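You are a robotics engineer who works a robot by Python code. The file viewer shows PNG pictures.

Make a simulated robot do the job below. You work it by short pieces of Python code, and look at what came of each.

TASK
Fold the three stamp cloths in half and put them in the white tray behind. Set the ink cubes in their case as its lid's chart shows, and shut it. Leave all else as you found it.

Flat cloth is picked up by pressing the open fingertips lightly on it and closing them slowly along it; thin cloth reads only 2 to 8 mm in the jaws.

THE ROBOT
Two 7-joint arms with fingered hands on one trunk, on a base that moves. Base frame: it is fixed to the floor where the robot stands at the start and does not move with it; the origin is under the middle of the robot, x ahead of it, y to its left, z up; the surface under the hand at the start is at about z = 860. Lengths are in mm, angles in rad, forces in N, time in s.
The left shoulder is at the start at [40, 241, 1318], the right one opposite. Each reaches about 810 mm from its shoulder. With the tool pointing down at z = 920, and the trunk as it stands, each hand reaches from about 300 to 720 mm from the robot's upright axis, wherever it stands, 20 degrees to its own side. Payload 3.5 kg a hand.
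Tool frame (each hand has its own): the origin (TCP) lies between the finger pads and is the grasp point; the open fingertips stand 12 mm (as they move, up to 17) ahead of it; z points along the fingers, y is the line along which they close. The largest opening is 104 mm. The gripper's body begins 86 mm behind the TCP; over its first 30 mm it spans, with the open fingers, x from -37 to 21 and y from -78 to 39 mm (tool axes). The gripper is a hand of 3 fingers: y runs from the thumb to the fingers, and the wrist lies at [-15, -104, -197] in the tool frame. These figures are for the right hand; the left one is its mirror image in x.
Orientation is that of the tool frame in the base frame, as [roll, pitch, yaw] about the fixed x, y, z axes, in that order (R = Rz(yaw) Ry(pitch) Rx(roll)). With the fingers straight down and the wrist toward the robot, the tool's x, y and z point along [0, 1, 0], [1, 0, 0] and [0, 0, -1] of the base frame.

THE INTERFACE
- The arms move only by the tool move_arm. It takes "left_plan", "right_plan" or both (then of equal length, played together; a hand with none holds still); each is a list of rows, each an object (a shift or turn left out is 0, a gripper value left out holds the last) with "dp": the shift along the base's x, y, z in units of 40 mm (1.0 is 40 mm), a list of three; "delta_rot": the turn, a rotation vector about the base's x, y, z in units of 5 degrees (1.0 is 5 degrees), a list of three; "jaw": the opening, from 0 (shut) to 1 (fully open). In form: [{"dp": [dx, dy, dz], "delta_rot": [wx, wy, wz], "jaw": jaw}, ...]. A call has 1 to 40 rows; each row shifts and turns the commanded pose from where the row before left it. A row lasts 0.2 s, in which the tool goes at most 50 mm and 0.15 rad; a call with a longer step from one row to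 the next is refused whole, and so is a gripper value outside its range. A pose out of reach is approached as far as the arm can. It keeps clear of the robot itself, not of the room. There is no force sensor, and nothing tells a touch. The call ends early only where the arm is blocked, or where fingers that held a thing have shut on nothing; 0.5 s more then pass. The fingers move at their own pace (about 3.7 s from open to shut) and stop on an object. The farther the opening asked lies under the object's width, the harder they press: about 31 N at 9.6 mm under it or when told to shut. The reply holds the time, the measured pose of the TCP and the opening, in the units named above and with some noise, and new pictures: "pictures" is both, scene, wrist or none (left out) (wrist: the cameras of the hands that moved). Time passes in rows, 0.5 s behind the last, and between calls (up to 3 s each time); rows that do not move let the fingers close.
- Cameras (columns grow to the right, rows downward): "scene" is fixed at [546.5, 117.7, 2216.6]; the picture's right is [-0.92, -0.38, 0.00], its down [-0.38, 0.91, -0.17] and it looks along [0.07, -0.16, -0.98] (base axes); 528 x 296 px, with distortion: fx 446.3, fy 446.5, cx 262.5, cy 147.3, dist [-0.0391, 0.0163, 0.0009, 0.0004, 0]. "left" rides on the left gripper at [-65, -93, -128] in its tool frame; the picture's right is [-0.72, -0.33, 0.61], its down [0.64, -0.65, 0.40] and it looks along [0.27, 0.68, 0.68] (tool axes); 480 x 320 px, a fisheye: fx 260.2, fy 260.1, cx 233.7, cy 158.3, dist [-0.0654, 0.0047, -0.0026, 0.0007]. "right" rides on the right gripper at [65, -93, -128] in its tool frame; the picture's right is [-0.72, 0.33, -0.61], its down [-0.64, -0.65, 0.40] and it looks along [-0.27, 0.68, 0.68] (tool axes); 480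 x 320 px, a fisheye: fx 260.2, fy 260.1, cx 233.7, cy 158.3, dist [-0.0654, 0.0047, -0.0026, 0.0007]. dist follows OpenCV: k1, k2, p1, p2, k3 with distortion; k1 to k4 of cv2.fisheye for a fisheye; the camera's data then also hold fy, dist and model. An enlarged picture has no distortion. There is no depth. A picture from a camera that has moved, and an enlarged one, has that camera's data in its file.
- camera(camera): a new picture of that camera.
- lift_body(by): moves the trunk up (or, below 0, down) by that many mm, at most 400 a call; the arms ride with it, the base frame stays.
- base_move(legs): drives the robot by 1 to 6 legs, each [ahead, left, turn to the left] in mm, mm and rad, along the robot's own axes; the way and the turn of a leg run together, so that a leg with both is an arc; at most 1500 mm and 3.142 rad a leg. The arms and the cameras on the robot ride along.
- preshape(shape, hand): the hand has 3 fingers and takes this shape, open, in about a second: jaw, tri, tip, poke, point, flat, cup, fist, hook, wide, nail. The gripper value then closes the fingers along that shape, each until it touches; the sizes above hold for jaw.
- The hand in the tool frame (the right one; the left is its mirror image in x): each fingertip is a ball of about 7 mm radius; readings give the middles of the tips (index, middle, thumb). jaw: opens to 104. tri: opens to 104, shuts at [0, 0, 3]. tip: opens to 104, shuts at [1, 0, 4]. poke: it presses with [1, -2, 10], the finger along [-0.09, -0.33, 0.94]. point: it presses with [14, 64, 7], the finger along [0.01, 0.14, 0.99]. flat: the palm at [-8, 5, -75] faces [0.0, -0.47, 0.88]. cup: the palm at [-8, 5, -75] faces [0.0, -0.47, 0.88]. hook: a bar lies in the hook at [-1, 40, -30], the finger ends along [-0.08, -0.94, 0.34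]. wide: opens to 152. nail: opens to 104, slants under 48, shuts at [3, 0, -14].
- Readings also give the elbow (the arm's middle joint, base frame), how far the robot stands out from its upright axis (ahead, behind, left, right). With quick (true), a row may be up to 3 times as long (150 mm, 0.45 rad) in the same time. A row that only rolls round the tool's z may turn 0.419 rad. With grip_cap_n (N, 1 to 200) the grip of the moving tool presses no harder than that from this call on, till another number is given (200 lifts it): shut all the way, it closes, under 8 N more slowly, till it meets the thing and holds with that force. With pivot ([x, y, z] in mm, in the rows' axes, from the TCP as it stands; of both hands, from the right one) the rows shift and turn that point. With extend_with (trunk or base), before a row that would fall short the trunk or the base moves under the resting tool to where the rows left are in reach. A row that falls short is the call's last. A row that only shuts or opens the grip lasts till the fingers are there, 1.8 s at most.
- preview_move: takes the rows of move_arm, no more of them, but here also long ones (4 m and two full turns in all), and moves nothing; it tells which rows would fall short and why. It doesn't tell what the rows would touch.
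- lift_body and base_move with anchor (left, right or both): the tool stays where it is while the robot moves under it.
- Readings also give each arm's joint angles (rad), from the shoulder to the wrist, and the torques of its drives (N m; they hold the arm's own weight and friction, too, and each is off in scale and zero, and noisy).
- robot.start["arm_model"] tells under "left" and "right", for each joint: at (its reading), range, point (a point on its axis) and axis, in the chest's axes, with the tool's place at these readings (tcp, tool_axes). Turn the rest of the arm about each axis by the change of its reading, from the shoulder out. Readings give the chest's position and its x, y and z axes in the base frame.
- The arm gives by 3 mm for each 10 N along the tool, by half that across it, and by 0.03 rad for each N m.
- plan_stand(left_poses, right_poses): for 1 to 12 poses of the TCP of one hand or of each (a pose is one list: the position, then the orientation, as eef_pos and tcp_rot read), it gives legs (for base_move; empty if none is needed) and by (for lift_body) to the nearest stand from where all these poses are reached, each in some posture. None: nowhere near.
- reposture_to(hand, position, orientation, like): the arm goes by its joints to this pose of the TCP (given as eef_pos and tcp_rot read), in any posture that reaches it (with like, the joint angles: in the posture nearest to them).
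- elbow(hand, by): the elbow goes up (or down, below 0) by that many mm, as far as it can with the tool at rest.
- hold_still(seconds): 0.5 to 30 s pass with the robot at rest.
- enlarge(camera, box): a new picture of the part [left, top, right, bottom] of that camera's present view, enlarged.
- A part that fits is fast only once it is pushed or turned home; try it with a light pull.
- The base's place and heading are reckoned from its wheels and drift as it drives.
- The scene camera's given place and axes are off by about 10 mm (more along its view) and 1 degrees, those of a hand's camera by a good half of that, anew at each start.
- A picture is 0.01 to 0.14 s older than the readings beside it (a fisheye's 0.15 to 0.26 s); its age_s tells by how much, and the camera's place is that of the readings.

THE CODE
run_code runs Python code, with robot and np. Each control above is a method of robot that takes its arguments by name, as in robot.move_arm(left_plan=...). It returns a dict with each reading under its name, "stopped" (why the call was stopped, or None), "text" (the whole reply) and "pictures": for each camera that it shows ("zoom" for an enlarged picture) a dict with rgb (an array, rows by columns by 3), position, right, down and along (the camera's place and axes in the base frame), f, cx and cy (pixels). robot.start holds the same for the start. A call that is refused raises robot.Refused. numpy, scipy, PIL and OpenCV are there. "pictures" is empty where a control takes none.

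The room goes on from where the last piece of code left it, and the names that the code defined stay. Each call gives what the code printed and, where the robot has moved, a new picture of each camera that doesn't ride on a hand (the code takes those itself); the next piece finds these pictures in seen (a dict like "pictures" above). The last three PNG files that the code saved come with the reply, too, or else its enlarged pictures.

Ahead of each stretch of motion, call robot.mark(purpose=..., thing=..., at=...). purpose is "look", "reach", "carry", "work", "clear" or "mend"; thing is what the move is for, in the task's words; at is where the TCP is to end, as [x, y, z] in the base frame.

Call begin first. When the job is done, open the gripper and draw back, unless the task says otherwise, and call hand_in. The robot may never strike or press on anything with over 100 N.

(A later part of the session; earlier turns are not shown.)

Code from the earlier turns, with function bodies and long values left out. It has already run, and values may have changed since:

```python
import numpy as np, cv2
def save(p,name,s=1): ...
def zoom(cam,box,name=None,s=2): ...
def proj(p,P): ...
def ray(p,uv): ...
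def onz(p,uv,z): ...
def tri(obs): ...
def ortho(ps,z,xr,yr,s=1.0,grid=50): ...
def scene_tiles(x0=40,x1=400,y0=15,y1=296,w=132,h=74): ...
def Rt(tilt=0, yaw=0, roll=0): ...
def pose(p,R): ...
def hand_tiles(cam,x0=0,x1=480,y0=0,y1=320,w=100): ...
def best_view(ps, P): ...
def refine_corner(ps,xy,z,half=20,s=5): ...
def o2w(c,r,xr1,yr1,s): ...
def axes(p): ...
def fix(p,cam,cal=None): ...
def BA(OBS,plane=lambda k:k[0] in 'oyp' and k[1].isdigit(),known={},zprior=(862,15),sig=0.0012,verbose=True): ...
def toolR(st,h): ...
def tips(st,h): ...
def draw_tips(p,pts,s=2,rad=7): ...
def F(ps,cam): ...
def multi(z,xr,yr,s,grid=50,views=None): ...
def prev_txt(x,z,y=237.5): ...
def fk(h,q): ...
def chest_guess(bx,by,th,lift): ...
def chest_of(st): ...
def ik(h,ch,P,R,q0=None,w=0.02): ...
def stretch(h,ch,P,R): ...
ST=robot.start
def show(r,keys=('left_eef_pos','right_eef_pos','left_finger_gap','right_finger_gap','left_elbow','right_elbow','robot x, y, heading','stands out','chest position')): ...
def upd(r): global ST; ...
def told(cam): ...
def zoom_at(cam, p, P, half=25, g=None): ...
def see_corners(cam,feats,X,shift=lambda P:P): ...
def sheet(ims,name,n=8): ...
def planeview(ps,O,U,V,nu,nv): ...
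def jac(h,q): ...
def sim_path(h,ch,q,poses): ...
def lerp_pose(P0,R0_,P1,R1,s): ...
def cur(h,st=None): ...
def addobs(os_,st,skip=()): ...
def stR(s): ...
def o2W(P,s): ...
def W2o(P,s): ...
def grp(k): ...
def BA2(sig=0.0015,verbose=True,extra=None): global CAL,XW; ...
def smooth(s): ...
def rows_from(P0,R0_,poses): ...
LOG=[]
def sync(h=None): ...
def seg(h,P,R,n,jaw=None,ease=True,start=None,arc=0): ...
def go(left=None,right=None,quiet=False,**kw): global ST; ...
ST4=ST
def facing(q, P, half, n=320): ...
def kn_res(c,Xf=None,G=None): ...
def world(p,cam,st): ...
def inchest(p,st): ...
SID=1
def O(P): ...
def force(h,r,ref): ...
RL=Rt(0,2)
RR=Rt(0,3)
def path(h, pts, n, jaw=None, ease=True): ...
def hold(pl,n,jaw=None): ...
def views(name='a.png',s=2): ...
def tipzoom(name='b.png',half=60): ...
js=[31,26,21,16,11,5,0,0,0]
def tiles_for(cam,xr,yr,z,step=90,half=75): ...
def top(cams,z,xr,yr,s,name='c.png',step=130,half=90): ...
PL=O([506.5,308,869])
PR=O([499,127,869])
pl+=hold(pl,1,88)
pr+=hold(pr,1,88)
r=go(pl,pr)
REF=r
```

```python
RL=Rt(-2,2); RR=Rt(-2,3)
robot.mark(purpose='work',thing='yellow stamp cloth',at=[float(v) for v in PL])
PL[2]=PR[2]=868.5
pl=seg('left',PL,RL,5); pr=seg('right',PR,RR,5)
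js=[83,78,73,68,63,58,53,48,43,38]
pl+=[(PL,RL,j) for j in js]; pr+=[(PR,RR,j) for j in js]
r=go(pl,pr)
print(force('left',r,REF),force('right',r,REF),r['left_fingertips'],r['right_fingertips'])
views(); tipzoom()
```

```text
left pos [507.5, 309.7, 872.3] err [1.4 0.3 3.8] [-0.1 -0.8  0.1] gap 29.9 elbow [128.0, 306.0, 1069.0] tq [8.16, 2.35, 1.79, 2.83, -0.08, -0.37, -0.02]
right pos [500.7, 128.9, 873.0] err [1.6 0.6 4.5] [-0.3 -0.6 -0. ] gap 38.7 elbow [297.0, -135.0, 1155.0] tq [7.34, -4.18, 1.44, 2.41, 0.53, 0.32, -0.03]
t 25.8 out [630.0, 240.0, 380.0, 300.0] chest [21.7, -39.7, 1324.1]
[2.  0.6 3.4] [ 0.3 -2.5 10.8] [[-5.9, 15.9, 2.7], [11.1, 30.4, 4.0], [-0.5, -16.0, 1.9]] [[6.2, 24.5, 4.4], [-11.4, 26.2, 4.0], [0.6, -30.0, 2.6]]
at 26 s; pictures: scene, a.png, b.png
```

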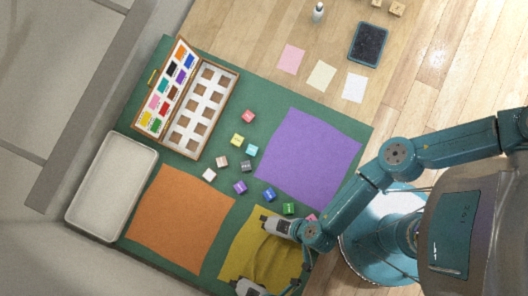

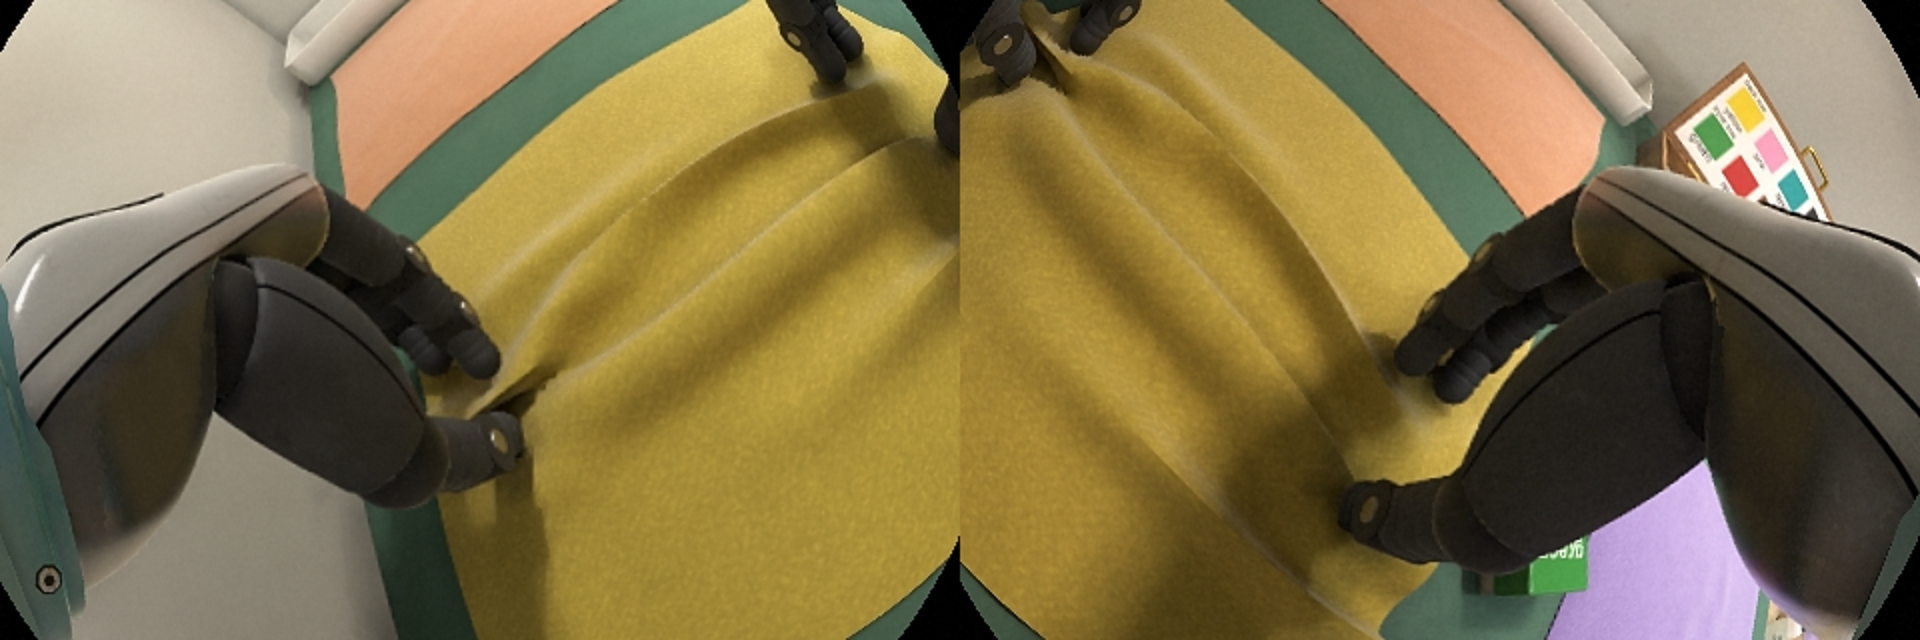

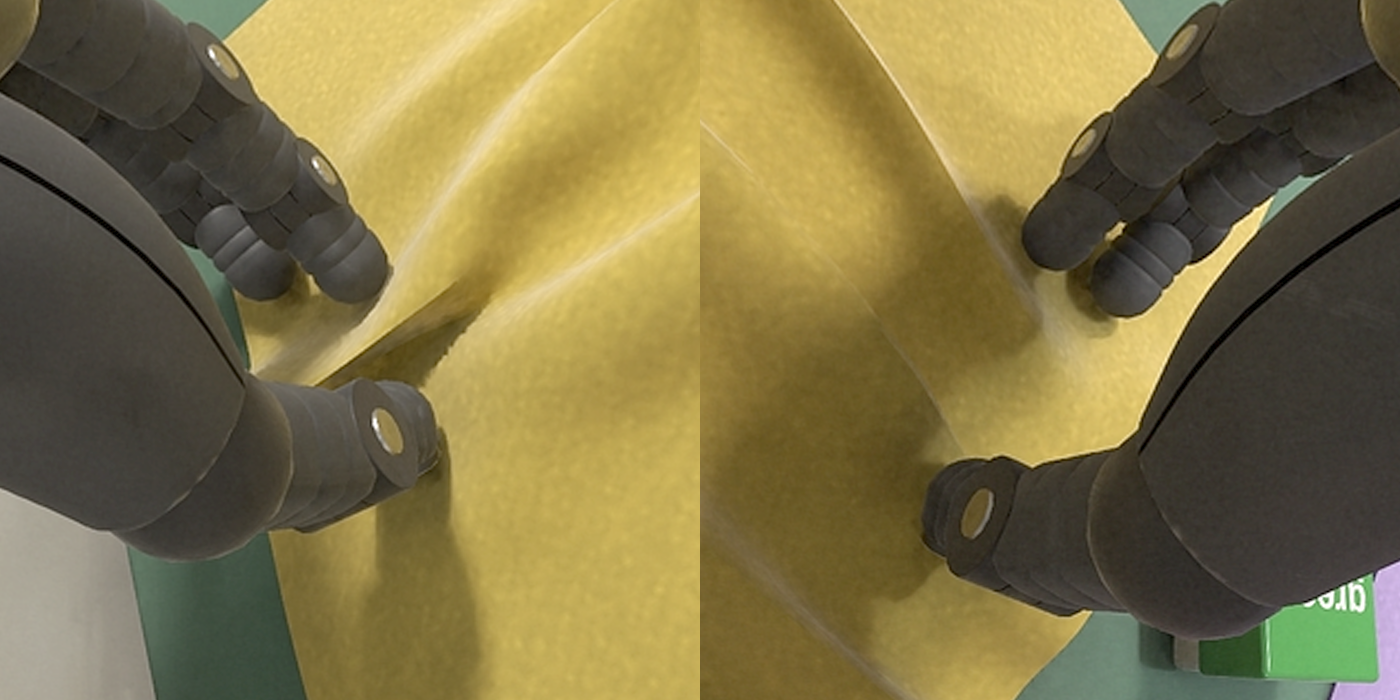

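```python
top(['scene','left','right'],861,(340,680),(60,400),1.8)
zl=zoom('left',[380,0,480,100]); zr=zoom('right',[0,0,100,100])
save(np.hstack([(255*(z['rgb']/255.)**0.7).astype(np.uint8) for z in (zl,zr)]),'a.png',2)
for r in LOG: print(r['t'],r['left_joint torques'],r['right_joint torques'])
```

```text
7.8 [10.4, 2.74, 2.75, 4.42, -0.15, 0.42, -0.01] [12.43, -4.91, 2.31, 4.16, -0.46, 0.31, -0.1]
10.1 [9.56, 1.85, 2.25, 4.07, -0.07, 0.26, -0.01] [9.81, -4.51, 1.97, 2.79, -0.1, 0.26, -0.09]
14.3 [9.07, 1.35, 1.48, 3.46, 0.17, 0.17, 0.04] [7.77, -4.65, 1.35, 2.97, 0.35, 0.08, -0.12]
16.5 [11.24, 2.03, 2.48, 4.06, -0.09, 0.43, -0.03] [11.9, -4.91, 2.6, 2.76, -0.48, 0.18, -0.03]
17.9 [11.02, 2.84, 2.57, 4.23, -0.09, 0.39, -0.02] [12.64, -4.69, 2.83, 3.17, -0.5, 0.1, -0.09]
25.8 [8.16, 2.35, 1.79, 2.83, -0.08, -0.37, -0.02] [7.34, -4.18, 1.44, 2.41, 0.53, 0.32, -0.03]
at 26 s; pictures: c.png, a.png
```

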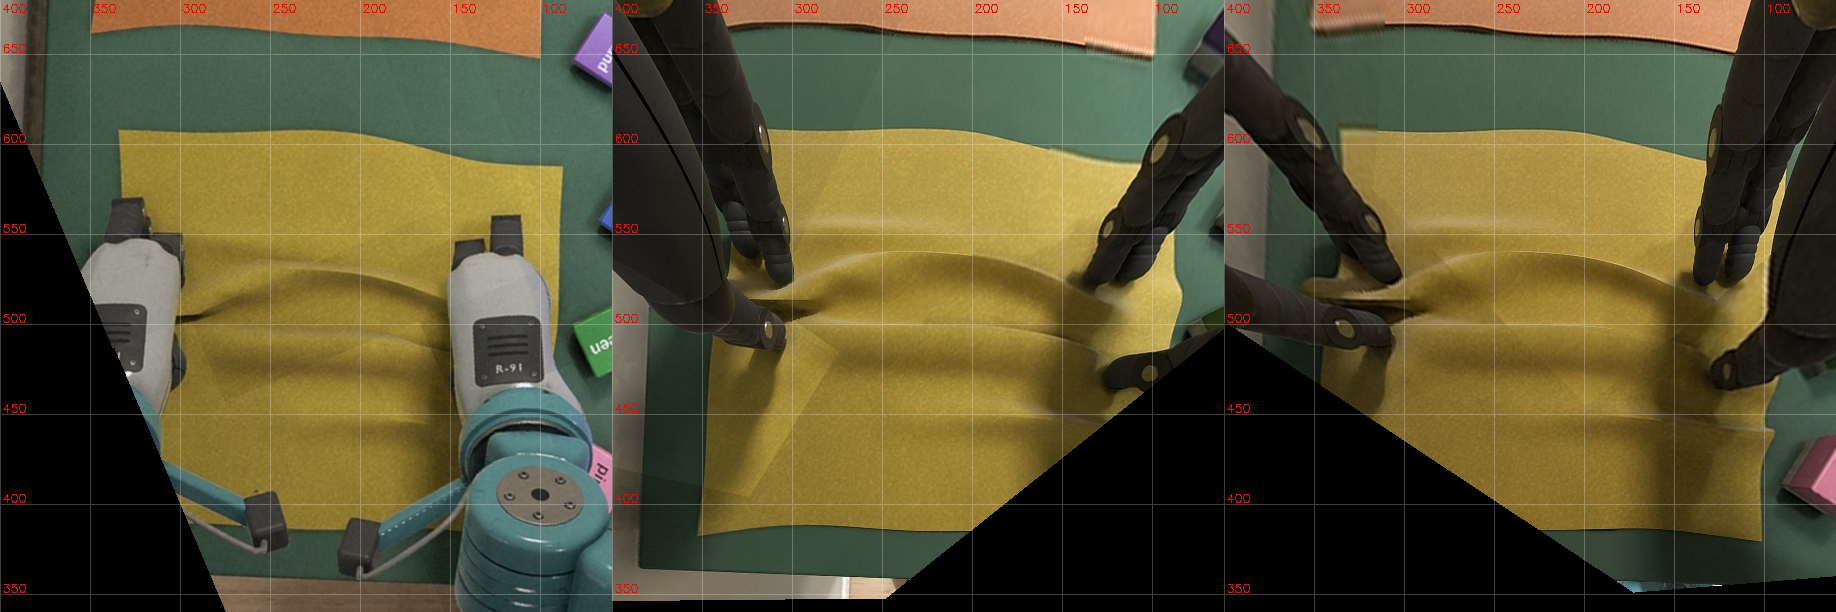

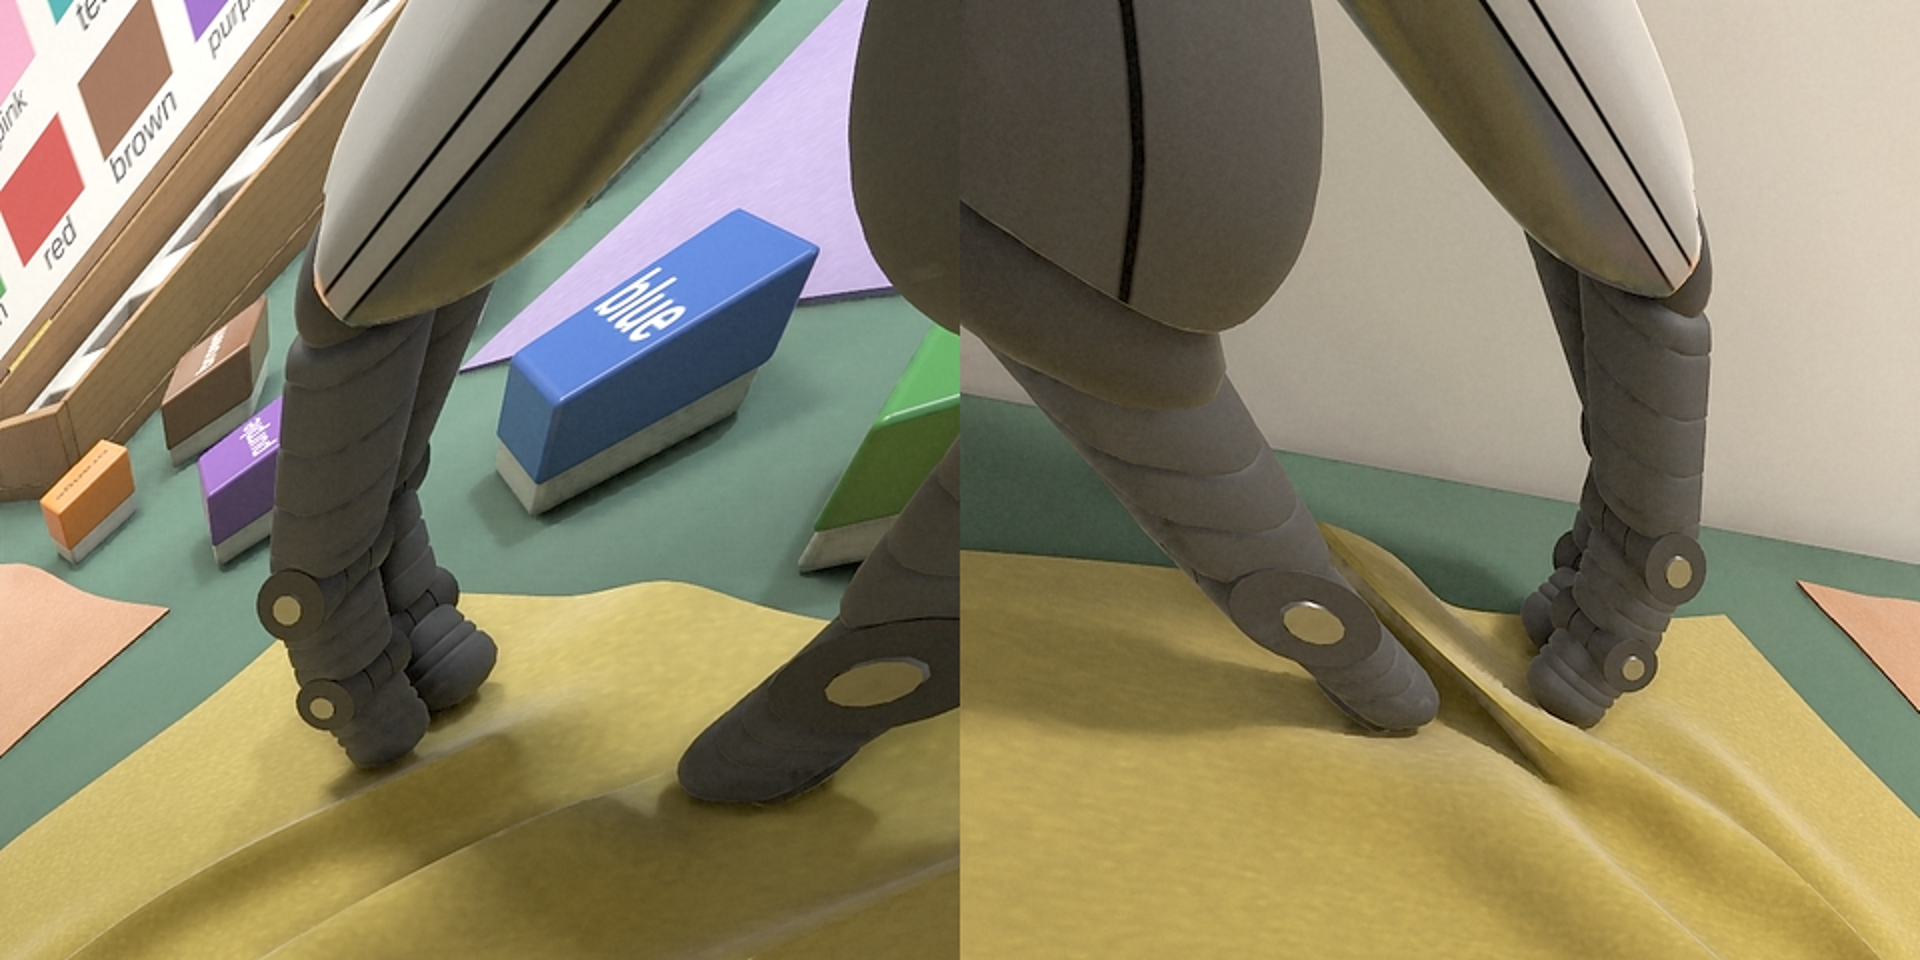

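```python
def wrench(h,r,ref):
    ch=chest_of(r); J,_,_,_=jac(h,r[h+'_joint angles']); dt=np.array(r[h+'_joint torques'])-np.array(ref[h+'_joint torques'])
    Jb=np.vstack([ch[1]@J[:3]/1000,ch[1]@J[3:]]); w=1/np.array([.6,.5,.4,.4,.1,.1,.04])
    A=Jb.T[:,[0,2,3,4]]; A=np.vstack([A*w[:,None],[[1/2.,0,0,0],[0,0,1/.1,0]]]); b=np.r_[-dt*w,0,0]
    x=np.linalg.lstsq(A,b,rcond=None)[0]; sd=np.sqrt(np.diag(np.linalg.inv(A.T@A)))
    return 'Fx %.1f Fz %.1f  contact x %.0f +- %.0f'%(x[0],x[1],-x[3]/x[1]*1000,sd[3]/abs(x[1])*1000)
for h in ('left','right'): print(h,wrench(h,ST,REF),wrench(h,LOG[1],LOG[0]),wrench(h,LOG[2],LOG[3]))
def sideview(cam,h,name=None,st=None,xoff=0,span=(70,130,25)):
    st=st or ST; P,R=cur(h,st); p=told(cam); zs=[]
    for b in ([380,0,480,100],[420,20,480,80],[400,0,460,60],[420,50,480,110]) if cam=='left' else ([0,0,100,100],[0,20,60,80],[20,0,80,60],[0,50,60,110]): zs.append(fix(zoom(cam,b),cam))
    s=5.; O_=P+R[:,0]*xoff+np.array([-span[0]-20,0,span[1]])
    im=planeview(zs,O_,[1/s,0,0],[0,0,-1/s],int((2*span[0]+20)*s),int((span[1]+span[2])*s)); im=(255*(im/255.)**0.65).astype(np.uint8)
    for t in tips(st,h): cv2.circle(im,(int((t[0]-O_[0])*s),int((O_[2]-t[2])*s)),35,(255,0,0),1)
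    for zz in range(861,1000,20): cv2.line(im,(0,int((O_[2]-zz)*s)),(im.shape[1],int((O_[2]-zz)*s)),(255,255,255),1)
    for xx in range(-80,70,20): cv2.line(im,(int((P[0]+xx-O_[0])*s),0),(int((P[0]+xx-O_[0])*s),im.shape[0]),(255,255,255) if xx else (0,0,255),1)
    return im
save(np.hstack([sideview('left','right'),sideview('right','left')]),'a.png')
```

```text
left Fx 0.2 Fz 3.9  contact x 78 +- 80 Fx -0.5 Fz 1.7  contact x 43 +- 183 Fx 0.4 Fz 3.3  contact x -52 +- 95
right Fx 2.4 Fz 8.5  contact x -29 +- 27 Fx -0.3 Fz 5.0  contact x -9 +- 47 Fx 2.9 Fz 5.9  contact x -41 +- 39
at 26 s; pictures: a.png
```

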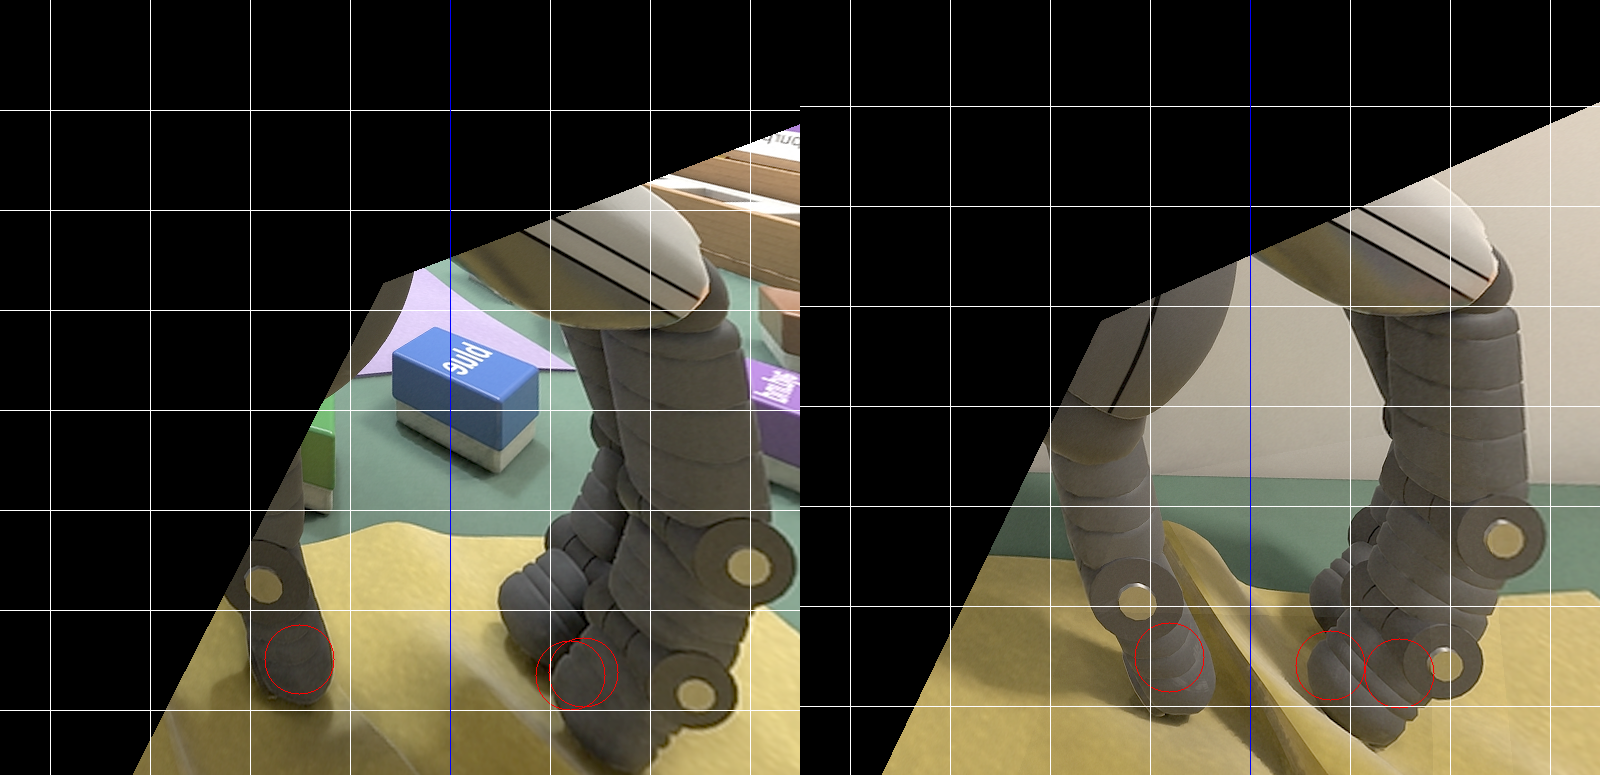

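```python
robot.mark(purpose='mend',thing='yellow stamp cloth',at=[float(v) for v in PL+[20,0,0]])
n=8
pl=[(p,r_,30+(56-30)*(i+1)/n) for i,(p,r_,_) in enumerate(seg('left',PL+[21,0,0.5],RL,n))]
pr=[(p,r_,38+(56-38)*(i+1)/n) for i,(p,r_,_) in enumerate(seg('right',PR+[35,0,0.5],RR,n))]
RL=Rt(1.2,1); RR=Rt(1.2,2)
pl+=seg('left',PL+[18,0,20],RL,3,start=pl[-1][:2]); pr+=seg('right',PR+[30,0,20],RR,3,start=pr[-1][:2])
r=go(pl,pr); print(r['left_fingertips'],r['right_fingertips']); REF=r
top(['scene','left','right'],861,(340,680),(60,400),1.8)
```

```text
left pos [524.1, 309.9, 889.6] err [-0.   0.5  1.1] [ 0.  -0.1  0.1] gap 57.2 elbow [136.0, 307.0, 1074.0] tq [11.73, 2.66, 2.32, 4.06, -0.08, 0.41, -0.03]
right pos [529.9, 128.1, 888.4] err [ 0.8 -0.2 -0.1] [ 0.1 -0.1  0. ] gap 55.1 elbow [301.0, -130.0, 1166.0] tq [13.78, -5.03, 2.31, 2.83, -0.36, 0.24, -0.1]
t 28.9 out [640.0, 240.0, 380.0, 300.0] chest [22.5, -39.0, 1324.1]
[[-5.5, 34.3, 3.7], [11.3, 35.3, 4.3], [0.3, -35.4, 2.7]] [[6.1, 35.4, 3.6], [-11.3, 35.6, 3.2], [0.3, -36.2, 2.8]]
at 29 s; pictures: scene, c.png
```

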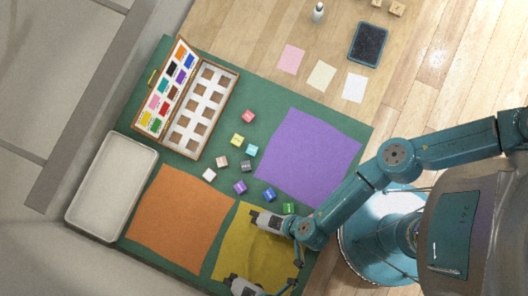

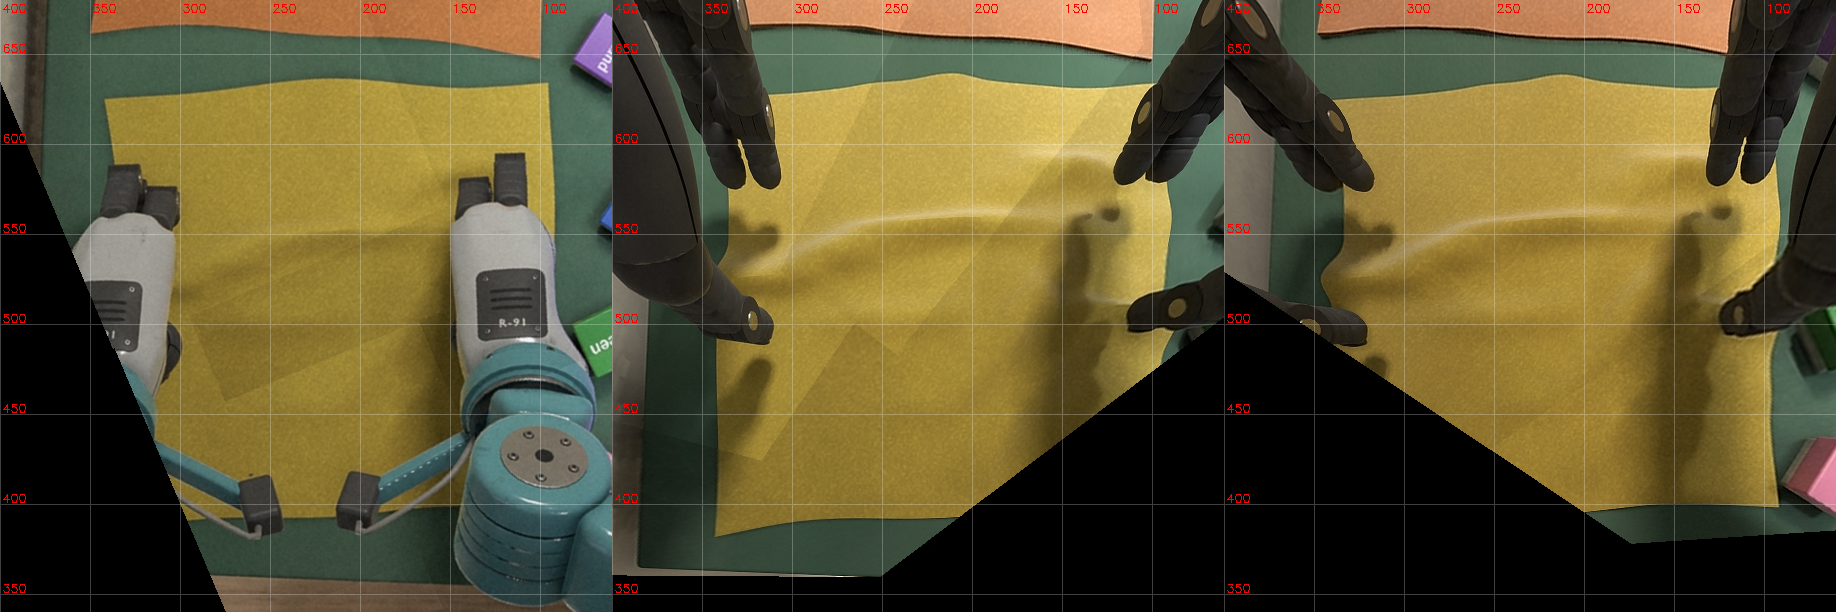

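```python
def gather(h,C,R,g0,g1=0,step=4.,z=868.7):
    # C: middle between the open tips; the thumb stays, the fingers come to it
    u=R[:,1].copy(); u[2]=0; u/=np.linalg.norm(u); out=[]
    for g in np.arange(g0-step,g1-0.1,-step):
        P=np.array([C[0],C[1],z])-u*(g0-g)/2; out.append((P,R,float(g)))
    return out
RL=Rt(0.9,1); RR=Rt(0.5,2)
CL=O([507.5,305,868.7]); CR=O([515,127,868.7])
robot.mark(purpose='work',thing='yellow stamp cloth',at=[float(v) for v in CL-[28,0,0]])
pl=path('left',[(CL+[0,0,14],RL),(CL,RL)],6); pr=path('right',[(CR+[0,0,14],RR),(CR,RR)],6)
pl+=[(CL+[0,0,-0.01],RL,None)]+gather('left',CL,RL,56,20); pr+=[(CR+[0,0,-0.01],RR,None)]+gather('right',CR,RR,56,20)
r=go(pl,pr); print(r['left_fingertips'],r['right_fingertips'])
def cross(name='a.png'):
    zl=zoom('left',[380,0,480,100]); zr=zoom('right',[0,0,100,100])
    save(np.hstack([(255*(z['rgb']/255.)**0.7).astype(np.uint8) for z in (zl,zr)]),name,1.6)
cross(); tipzoom(); top(['scene','left','right'],861,(340,680),(60,400),1.8)
```

```text
!! t: 33.3
left_eef_pos: [489.0, 306.6, 872.8]
left_tcp_rot: [3.122, 0.0, 1.59]
left_finger_gap: 18.2
left_shape: jaw
left_fingertips: [[-6.6, 21.2, 4.8], [11.2, 17.1, 3.9], [0.4, -18.2, 3.2]]
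left_joint angles: [0.38, 0.321, -0.236, 1.44, 0.363, -1.033, 0.024]
left_joint torques: [8.94, 2.52, 2.17, 3.19, -0.22, 0.14, -0.08]
left_elbow: [101.0, 310.0, 1059.0]
right_eef_pos: [497.1, 128.1, 871.3]
right_tcp_rot: [3.128, 0.002, 1.606]
right_finger_gap: 13.3
right_shape: jaw
right_fingertips: [[6.1, 10.8, 2.3], [-10.6, 13.8, 3.4], [0.6, -5.8, 1.1]]
right_joint angles: [0.976, -0.216, -1.487, 0.846, 0.26, -1.189, 1.478]
right_joint torques: [11.72, -4.8, 2.35, 2.19, -0.3, -0.03, -0.11]
right_elbow: [296.0, -140.0, 1151.0]
left joints allow a turn about the tool's z of: [1.222, -1.047]
right joints allow a turn about the tool's z of: [0.175, -1.047]
trunk travel left (down, up): [-419.0, 335.0]
robot x, y, heading: [4.9, -39.0, 0.183]
stands out: [600.0, 240.0, 390.0, 300.0]
chest position: [22.2, -39.3, 1324.3]
chest axes: [[0.9828, 0.177, -0.0522], [-0.1772, 0.9842, 0.0002], [0.0514, 0.0091, 0.9986]]
stopped in row 16 (left hand): the held thing left the tool; the commanded pose is now the measured one
left pos [489.0, 306.6, 872.8] err [0. 0. 0.] [0. 0. 0.] gap 18.2 elbow [101.0, 310.0, 1059.0] tq [8.94, 2.52, 2.17, 3.19, -0.22, 0.14, -0.08]
right pos [497.1, 128.1, 871.3] err [0. 0. 0.] [0. 0. 0.] gap 13.3 elbow [296.0, -140.0, 1151.0] tq [11.72, -4.8, 2.35, 2.19, -0.3, -0.03, -0.11]
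t 33.3 out [600.0, 240.0, 390.0, 300.0] chest [22.2, -39.3, 1324.3]
[[-6.6, 21.2, 4.8], [11.2, 17.1, 3.9], [0.4, -18.2, 3.2]] [[6.1, 10.8, 2.3], [-10.6, 13.8, 3.4], [0.6, -5.8, 1.1]]
at 33 s; pictures: scene, a.png, b.png, c.png
```

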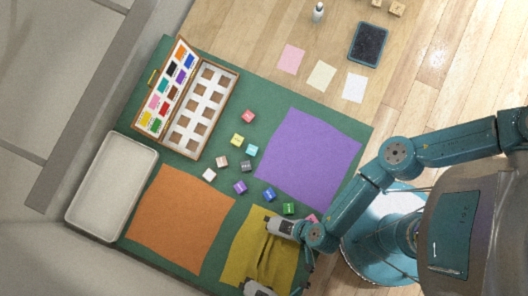

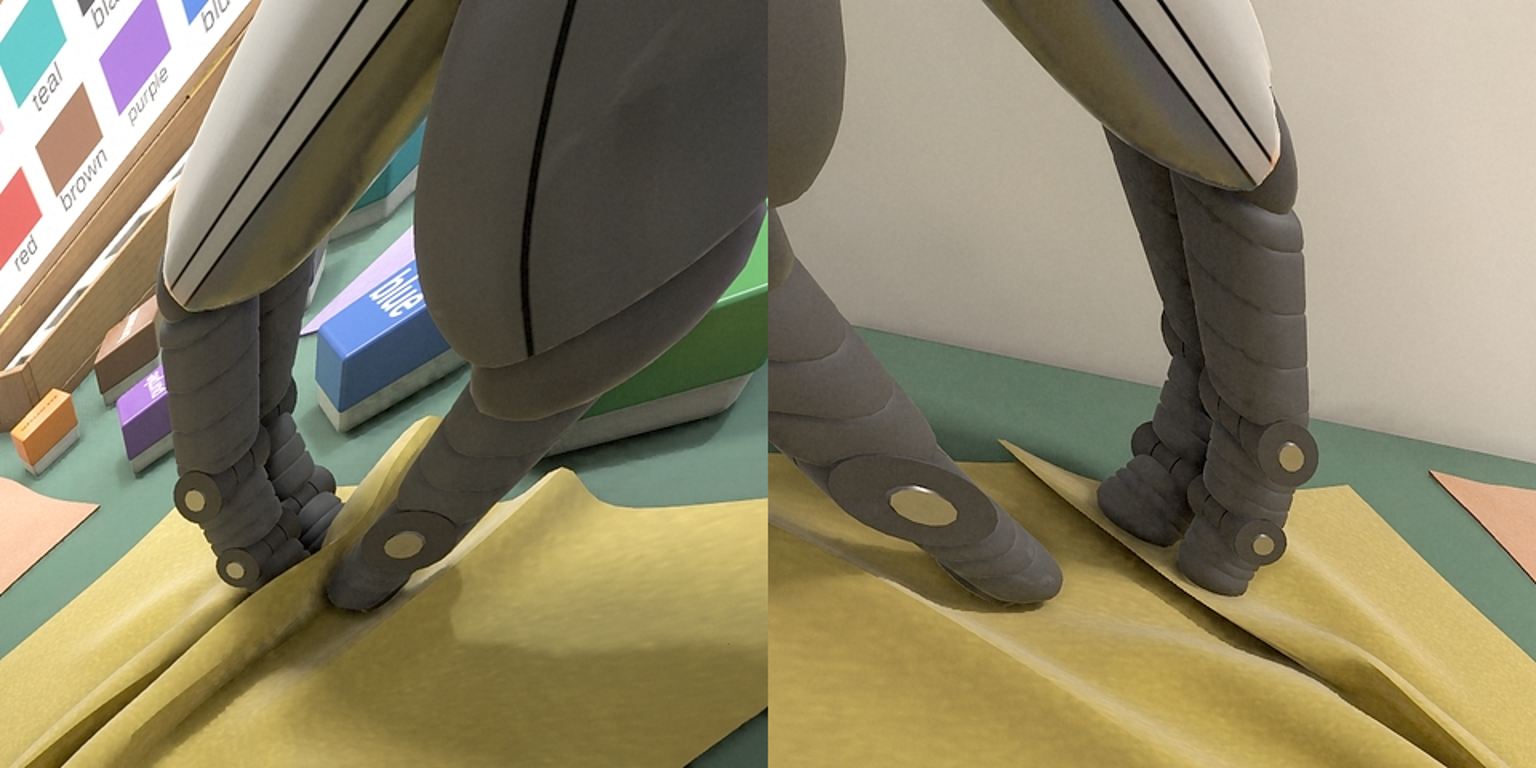

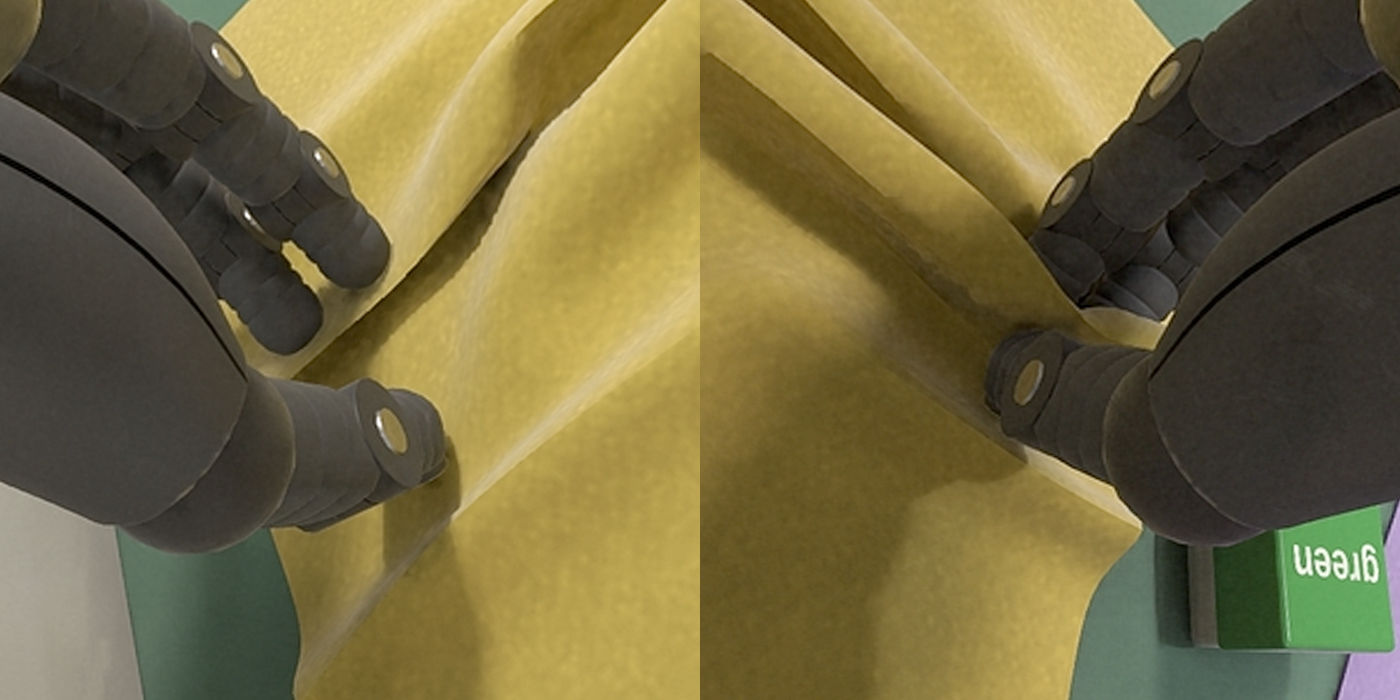

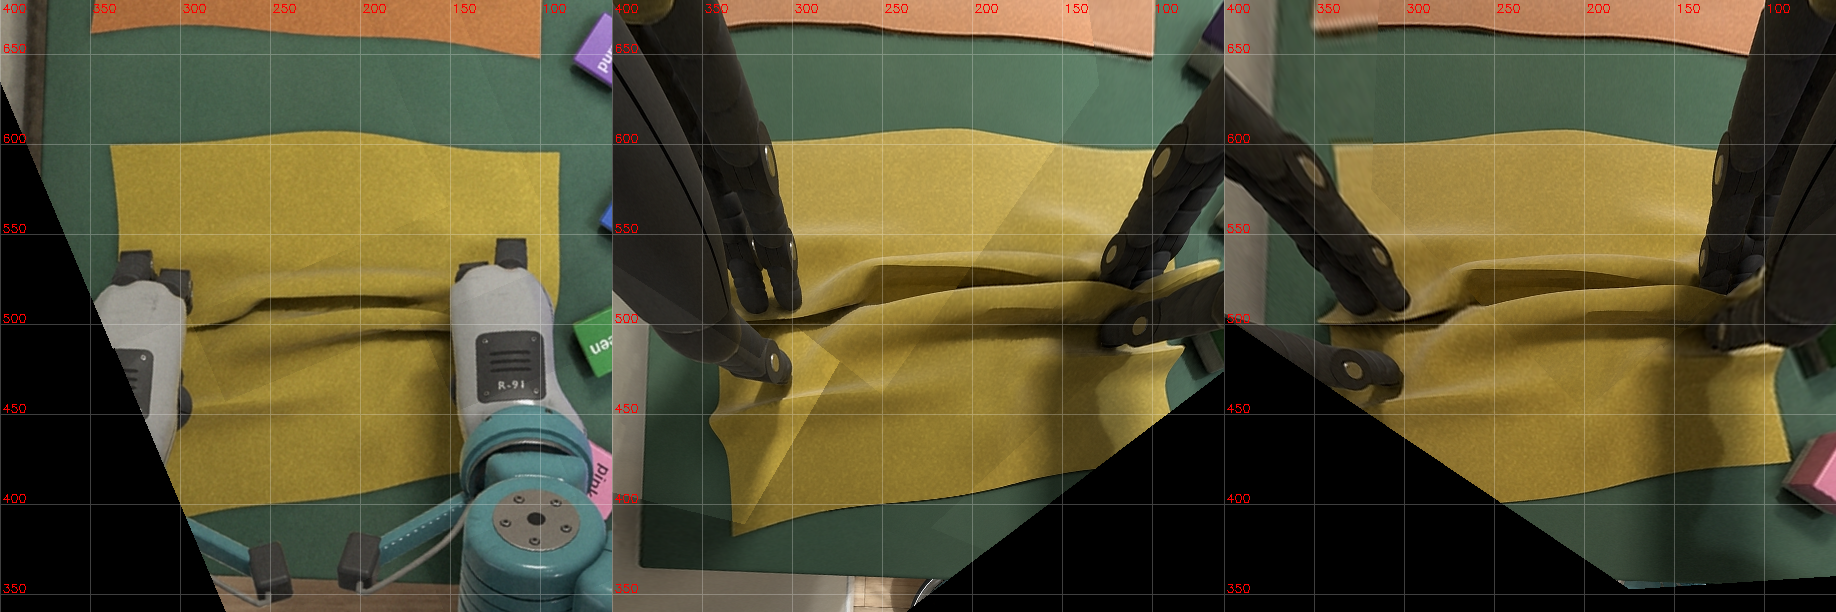

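```python
robot.mark(purpose='work',thing='yellow stamp cloth',at=[497,306,869])
RL=Rt(5,1); a=np.array([489,306.6,868.7]); b=np.array([497,128,869.5])
pl=[(a+[0,0,1.5],Rt(3,1),None),(a,RL,None)]+[(a+[(18-g)/2,0,0],RL,g) for g in (14,10,5,0)]+[(a+[9.5,0,0],RL,0),(a+[10,0,0],RL,0),(a+[10,0,0],RL,0)]
pr=[(b+[0,0,.5],RR,None),(b,RR,None)]+[(b,RR,g) for g in (9,5,0,0,0,0,0)]
r=go(pl,pr); print(r['left_fingertips'],r['right_fingertips'])
cross(); tipzoom()
```

```text
left pos [498.4, 306.4, 873.1] err [-0.6 -0.2  4.4] [-0.1 -0.1  0.2] gap 0.0 elbow [98.0, 308.0, 1057.0] tq [6.42, 2.36, 1.3, 1.79, -0.37, 0.31, -0.04]
right pos [497.4, 127.9, 871.4] err [ 0.4 -0.1  1.9] [ 0.  -0.5  0. ] gap 4.9 elbow [295.0, -139.0, 1151.0] tq [9.9, -5.07, 2.0, 2.47, -0.03, 0.37, -0.08]
t 35.6 out [590.0, 240.0, 390.0, 300.0] chest [20.8, -40.1, 1324.5]
[[-6.8, 1.3, 3.9], [11.6, -0.2, 2.7], [1.3, -4.8, 3.9]] [[5.6, 8.7, 3.2], [-10.4, 6.6, 0.8], [0.8, -3.3, -0.7]]
at 36 s; pictures: scene, a.png, b.png
```

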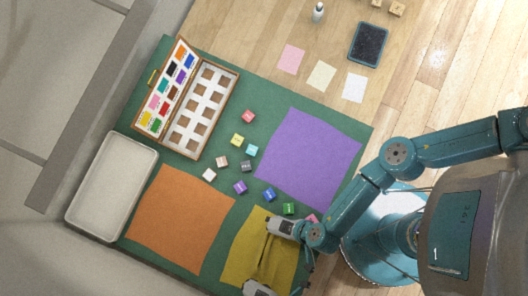

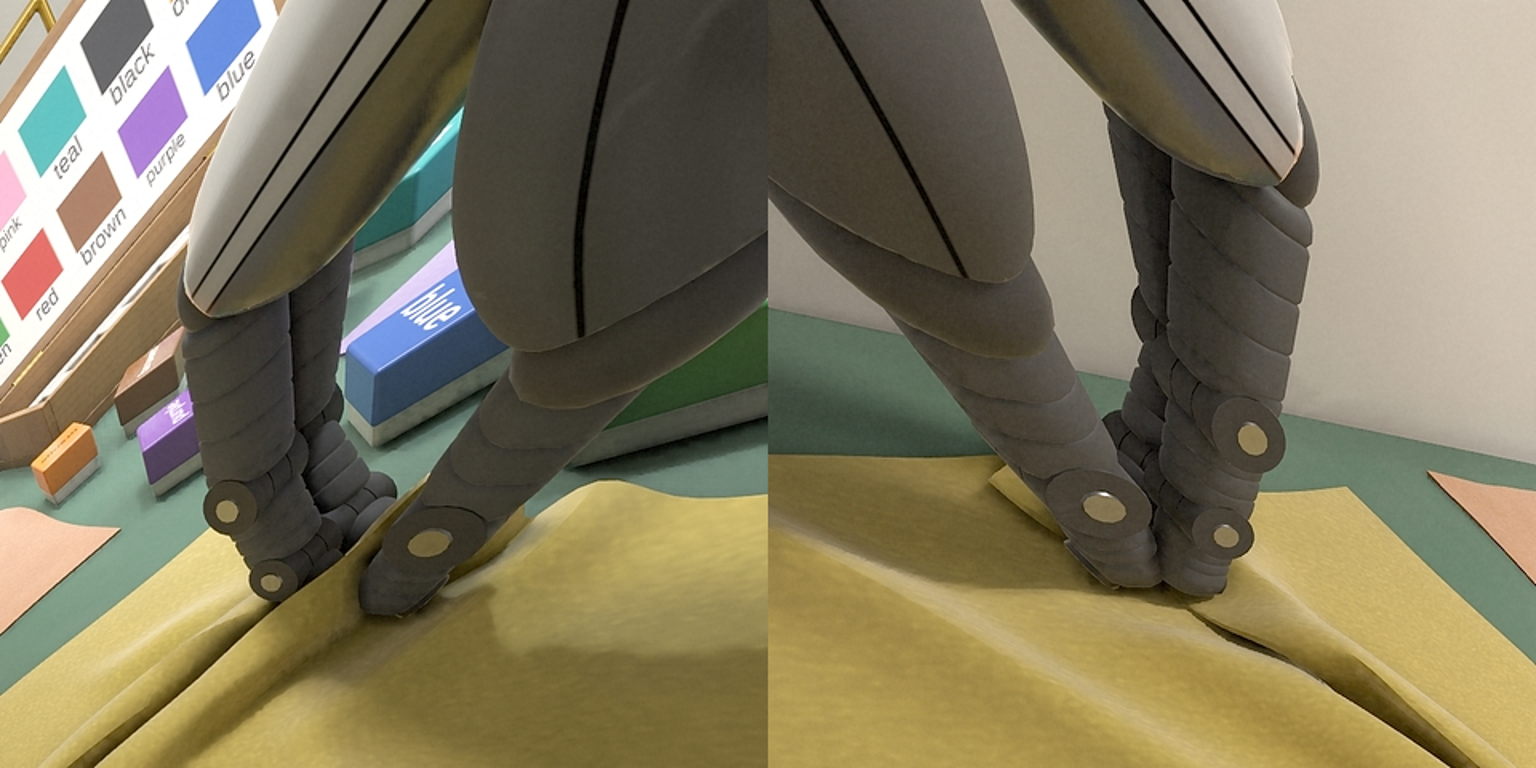

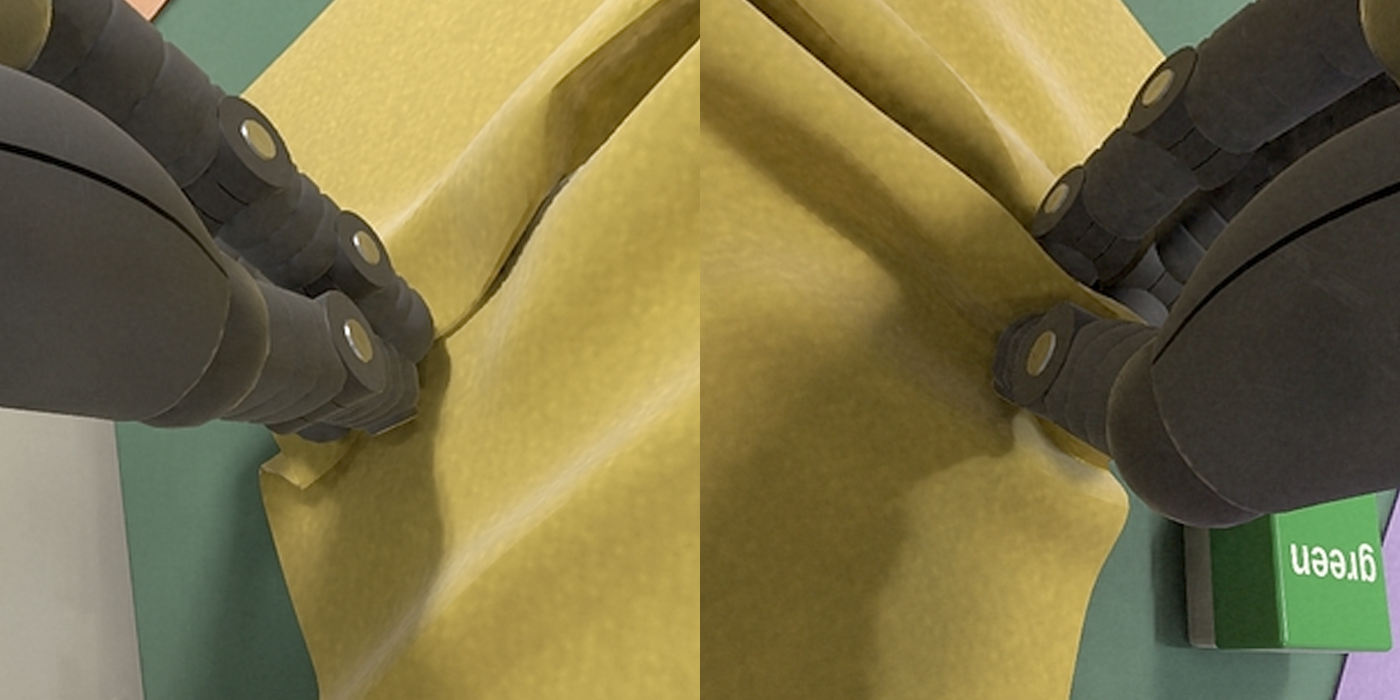

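```python
robot.mark(purpose='mend',thing='yellow stamp cloth',at=[499,306,895])
r=go(seg('left',[499,306,895],Rt(3,1),4),seg('right',[497,126,892],RR,4)); print(r['left_fingertips'],r['right_fingertips'])
cross(); tipzoom(); top(['scene','left','right'],861,(340,680),(60,400),1.8)
```

```text
left pos [499.1, 306.1, 893.7] err [ 0.1  0.1 -1.3] [-0.3 -0.3  0.2] gap 0.0 elbow [104.0, 312.0, 1061.0] tq [10.38, 2.9, 2.57, 4.08, -0.1, 0.48, -0.04]
right pos [497.5, 126.3, 891.5] err [ 0.5  0.3 -0.5] [-0.1 -0.3  0. ] gap 4.4 elbow [304.0, -150.0, 1154.0] tq [12.95, -4.95, 2.93, 2.72, -0.49, 0.12, -0.06]
t 37.2 out [590.0, 240.0, 400.0, 300.0] chest [22.4, -39.1, 1324.4]
[[-6.1, 5.3, 4.7], [11.1, 0.1, 1.8], [0.8, -2.8, 2.7]] [[5.6, 8.7, 3.2], [-10.7, 7.2, 1.8], [0.8, -2.3, 1.2]]
at 39 s; pictures: scene, a.png, b.png, c.png
```

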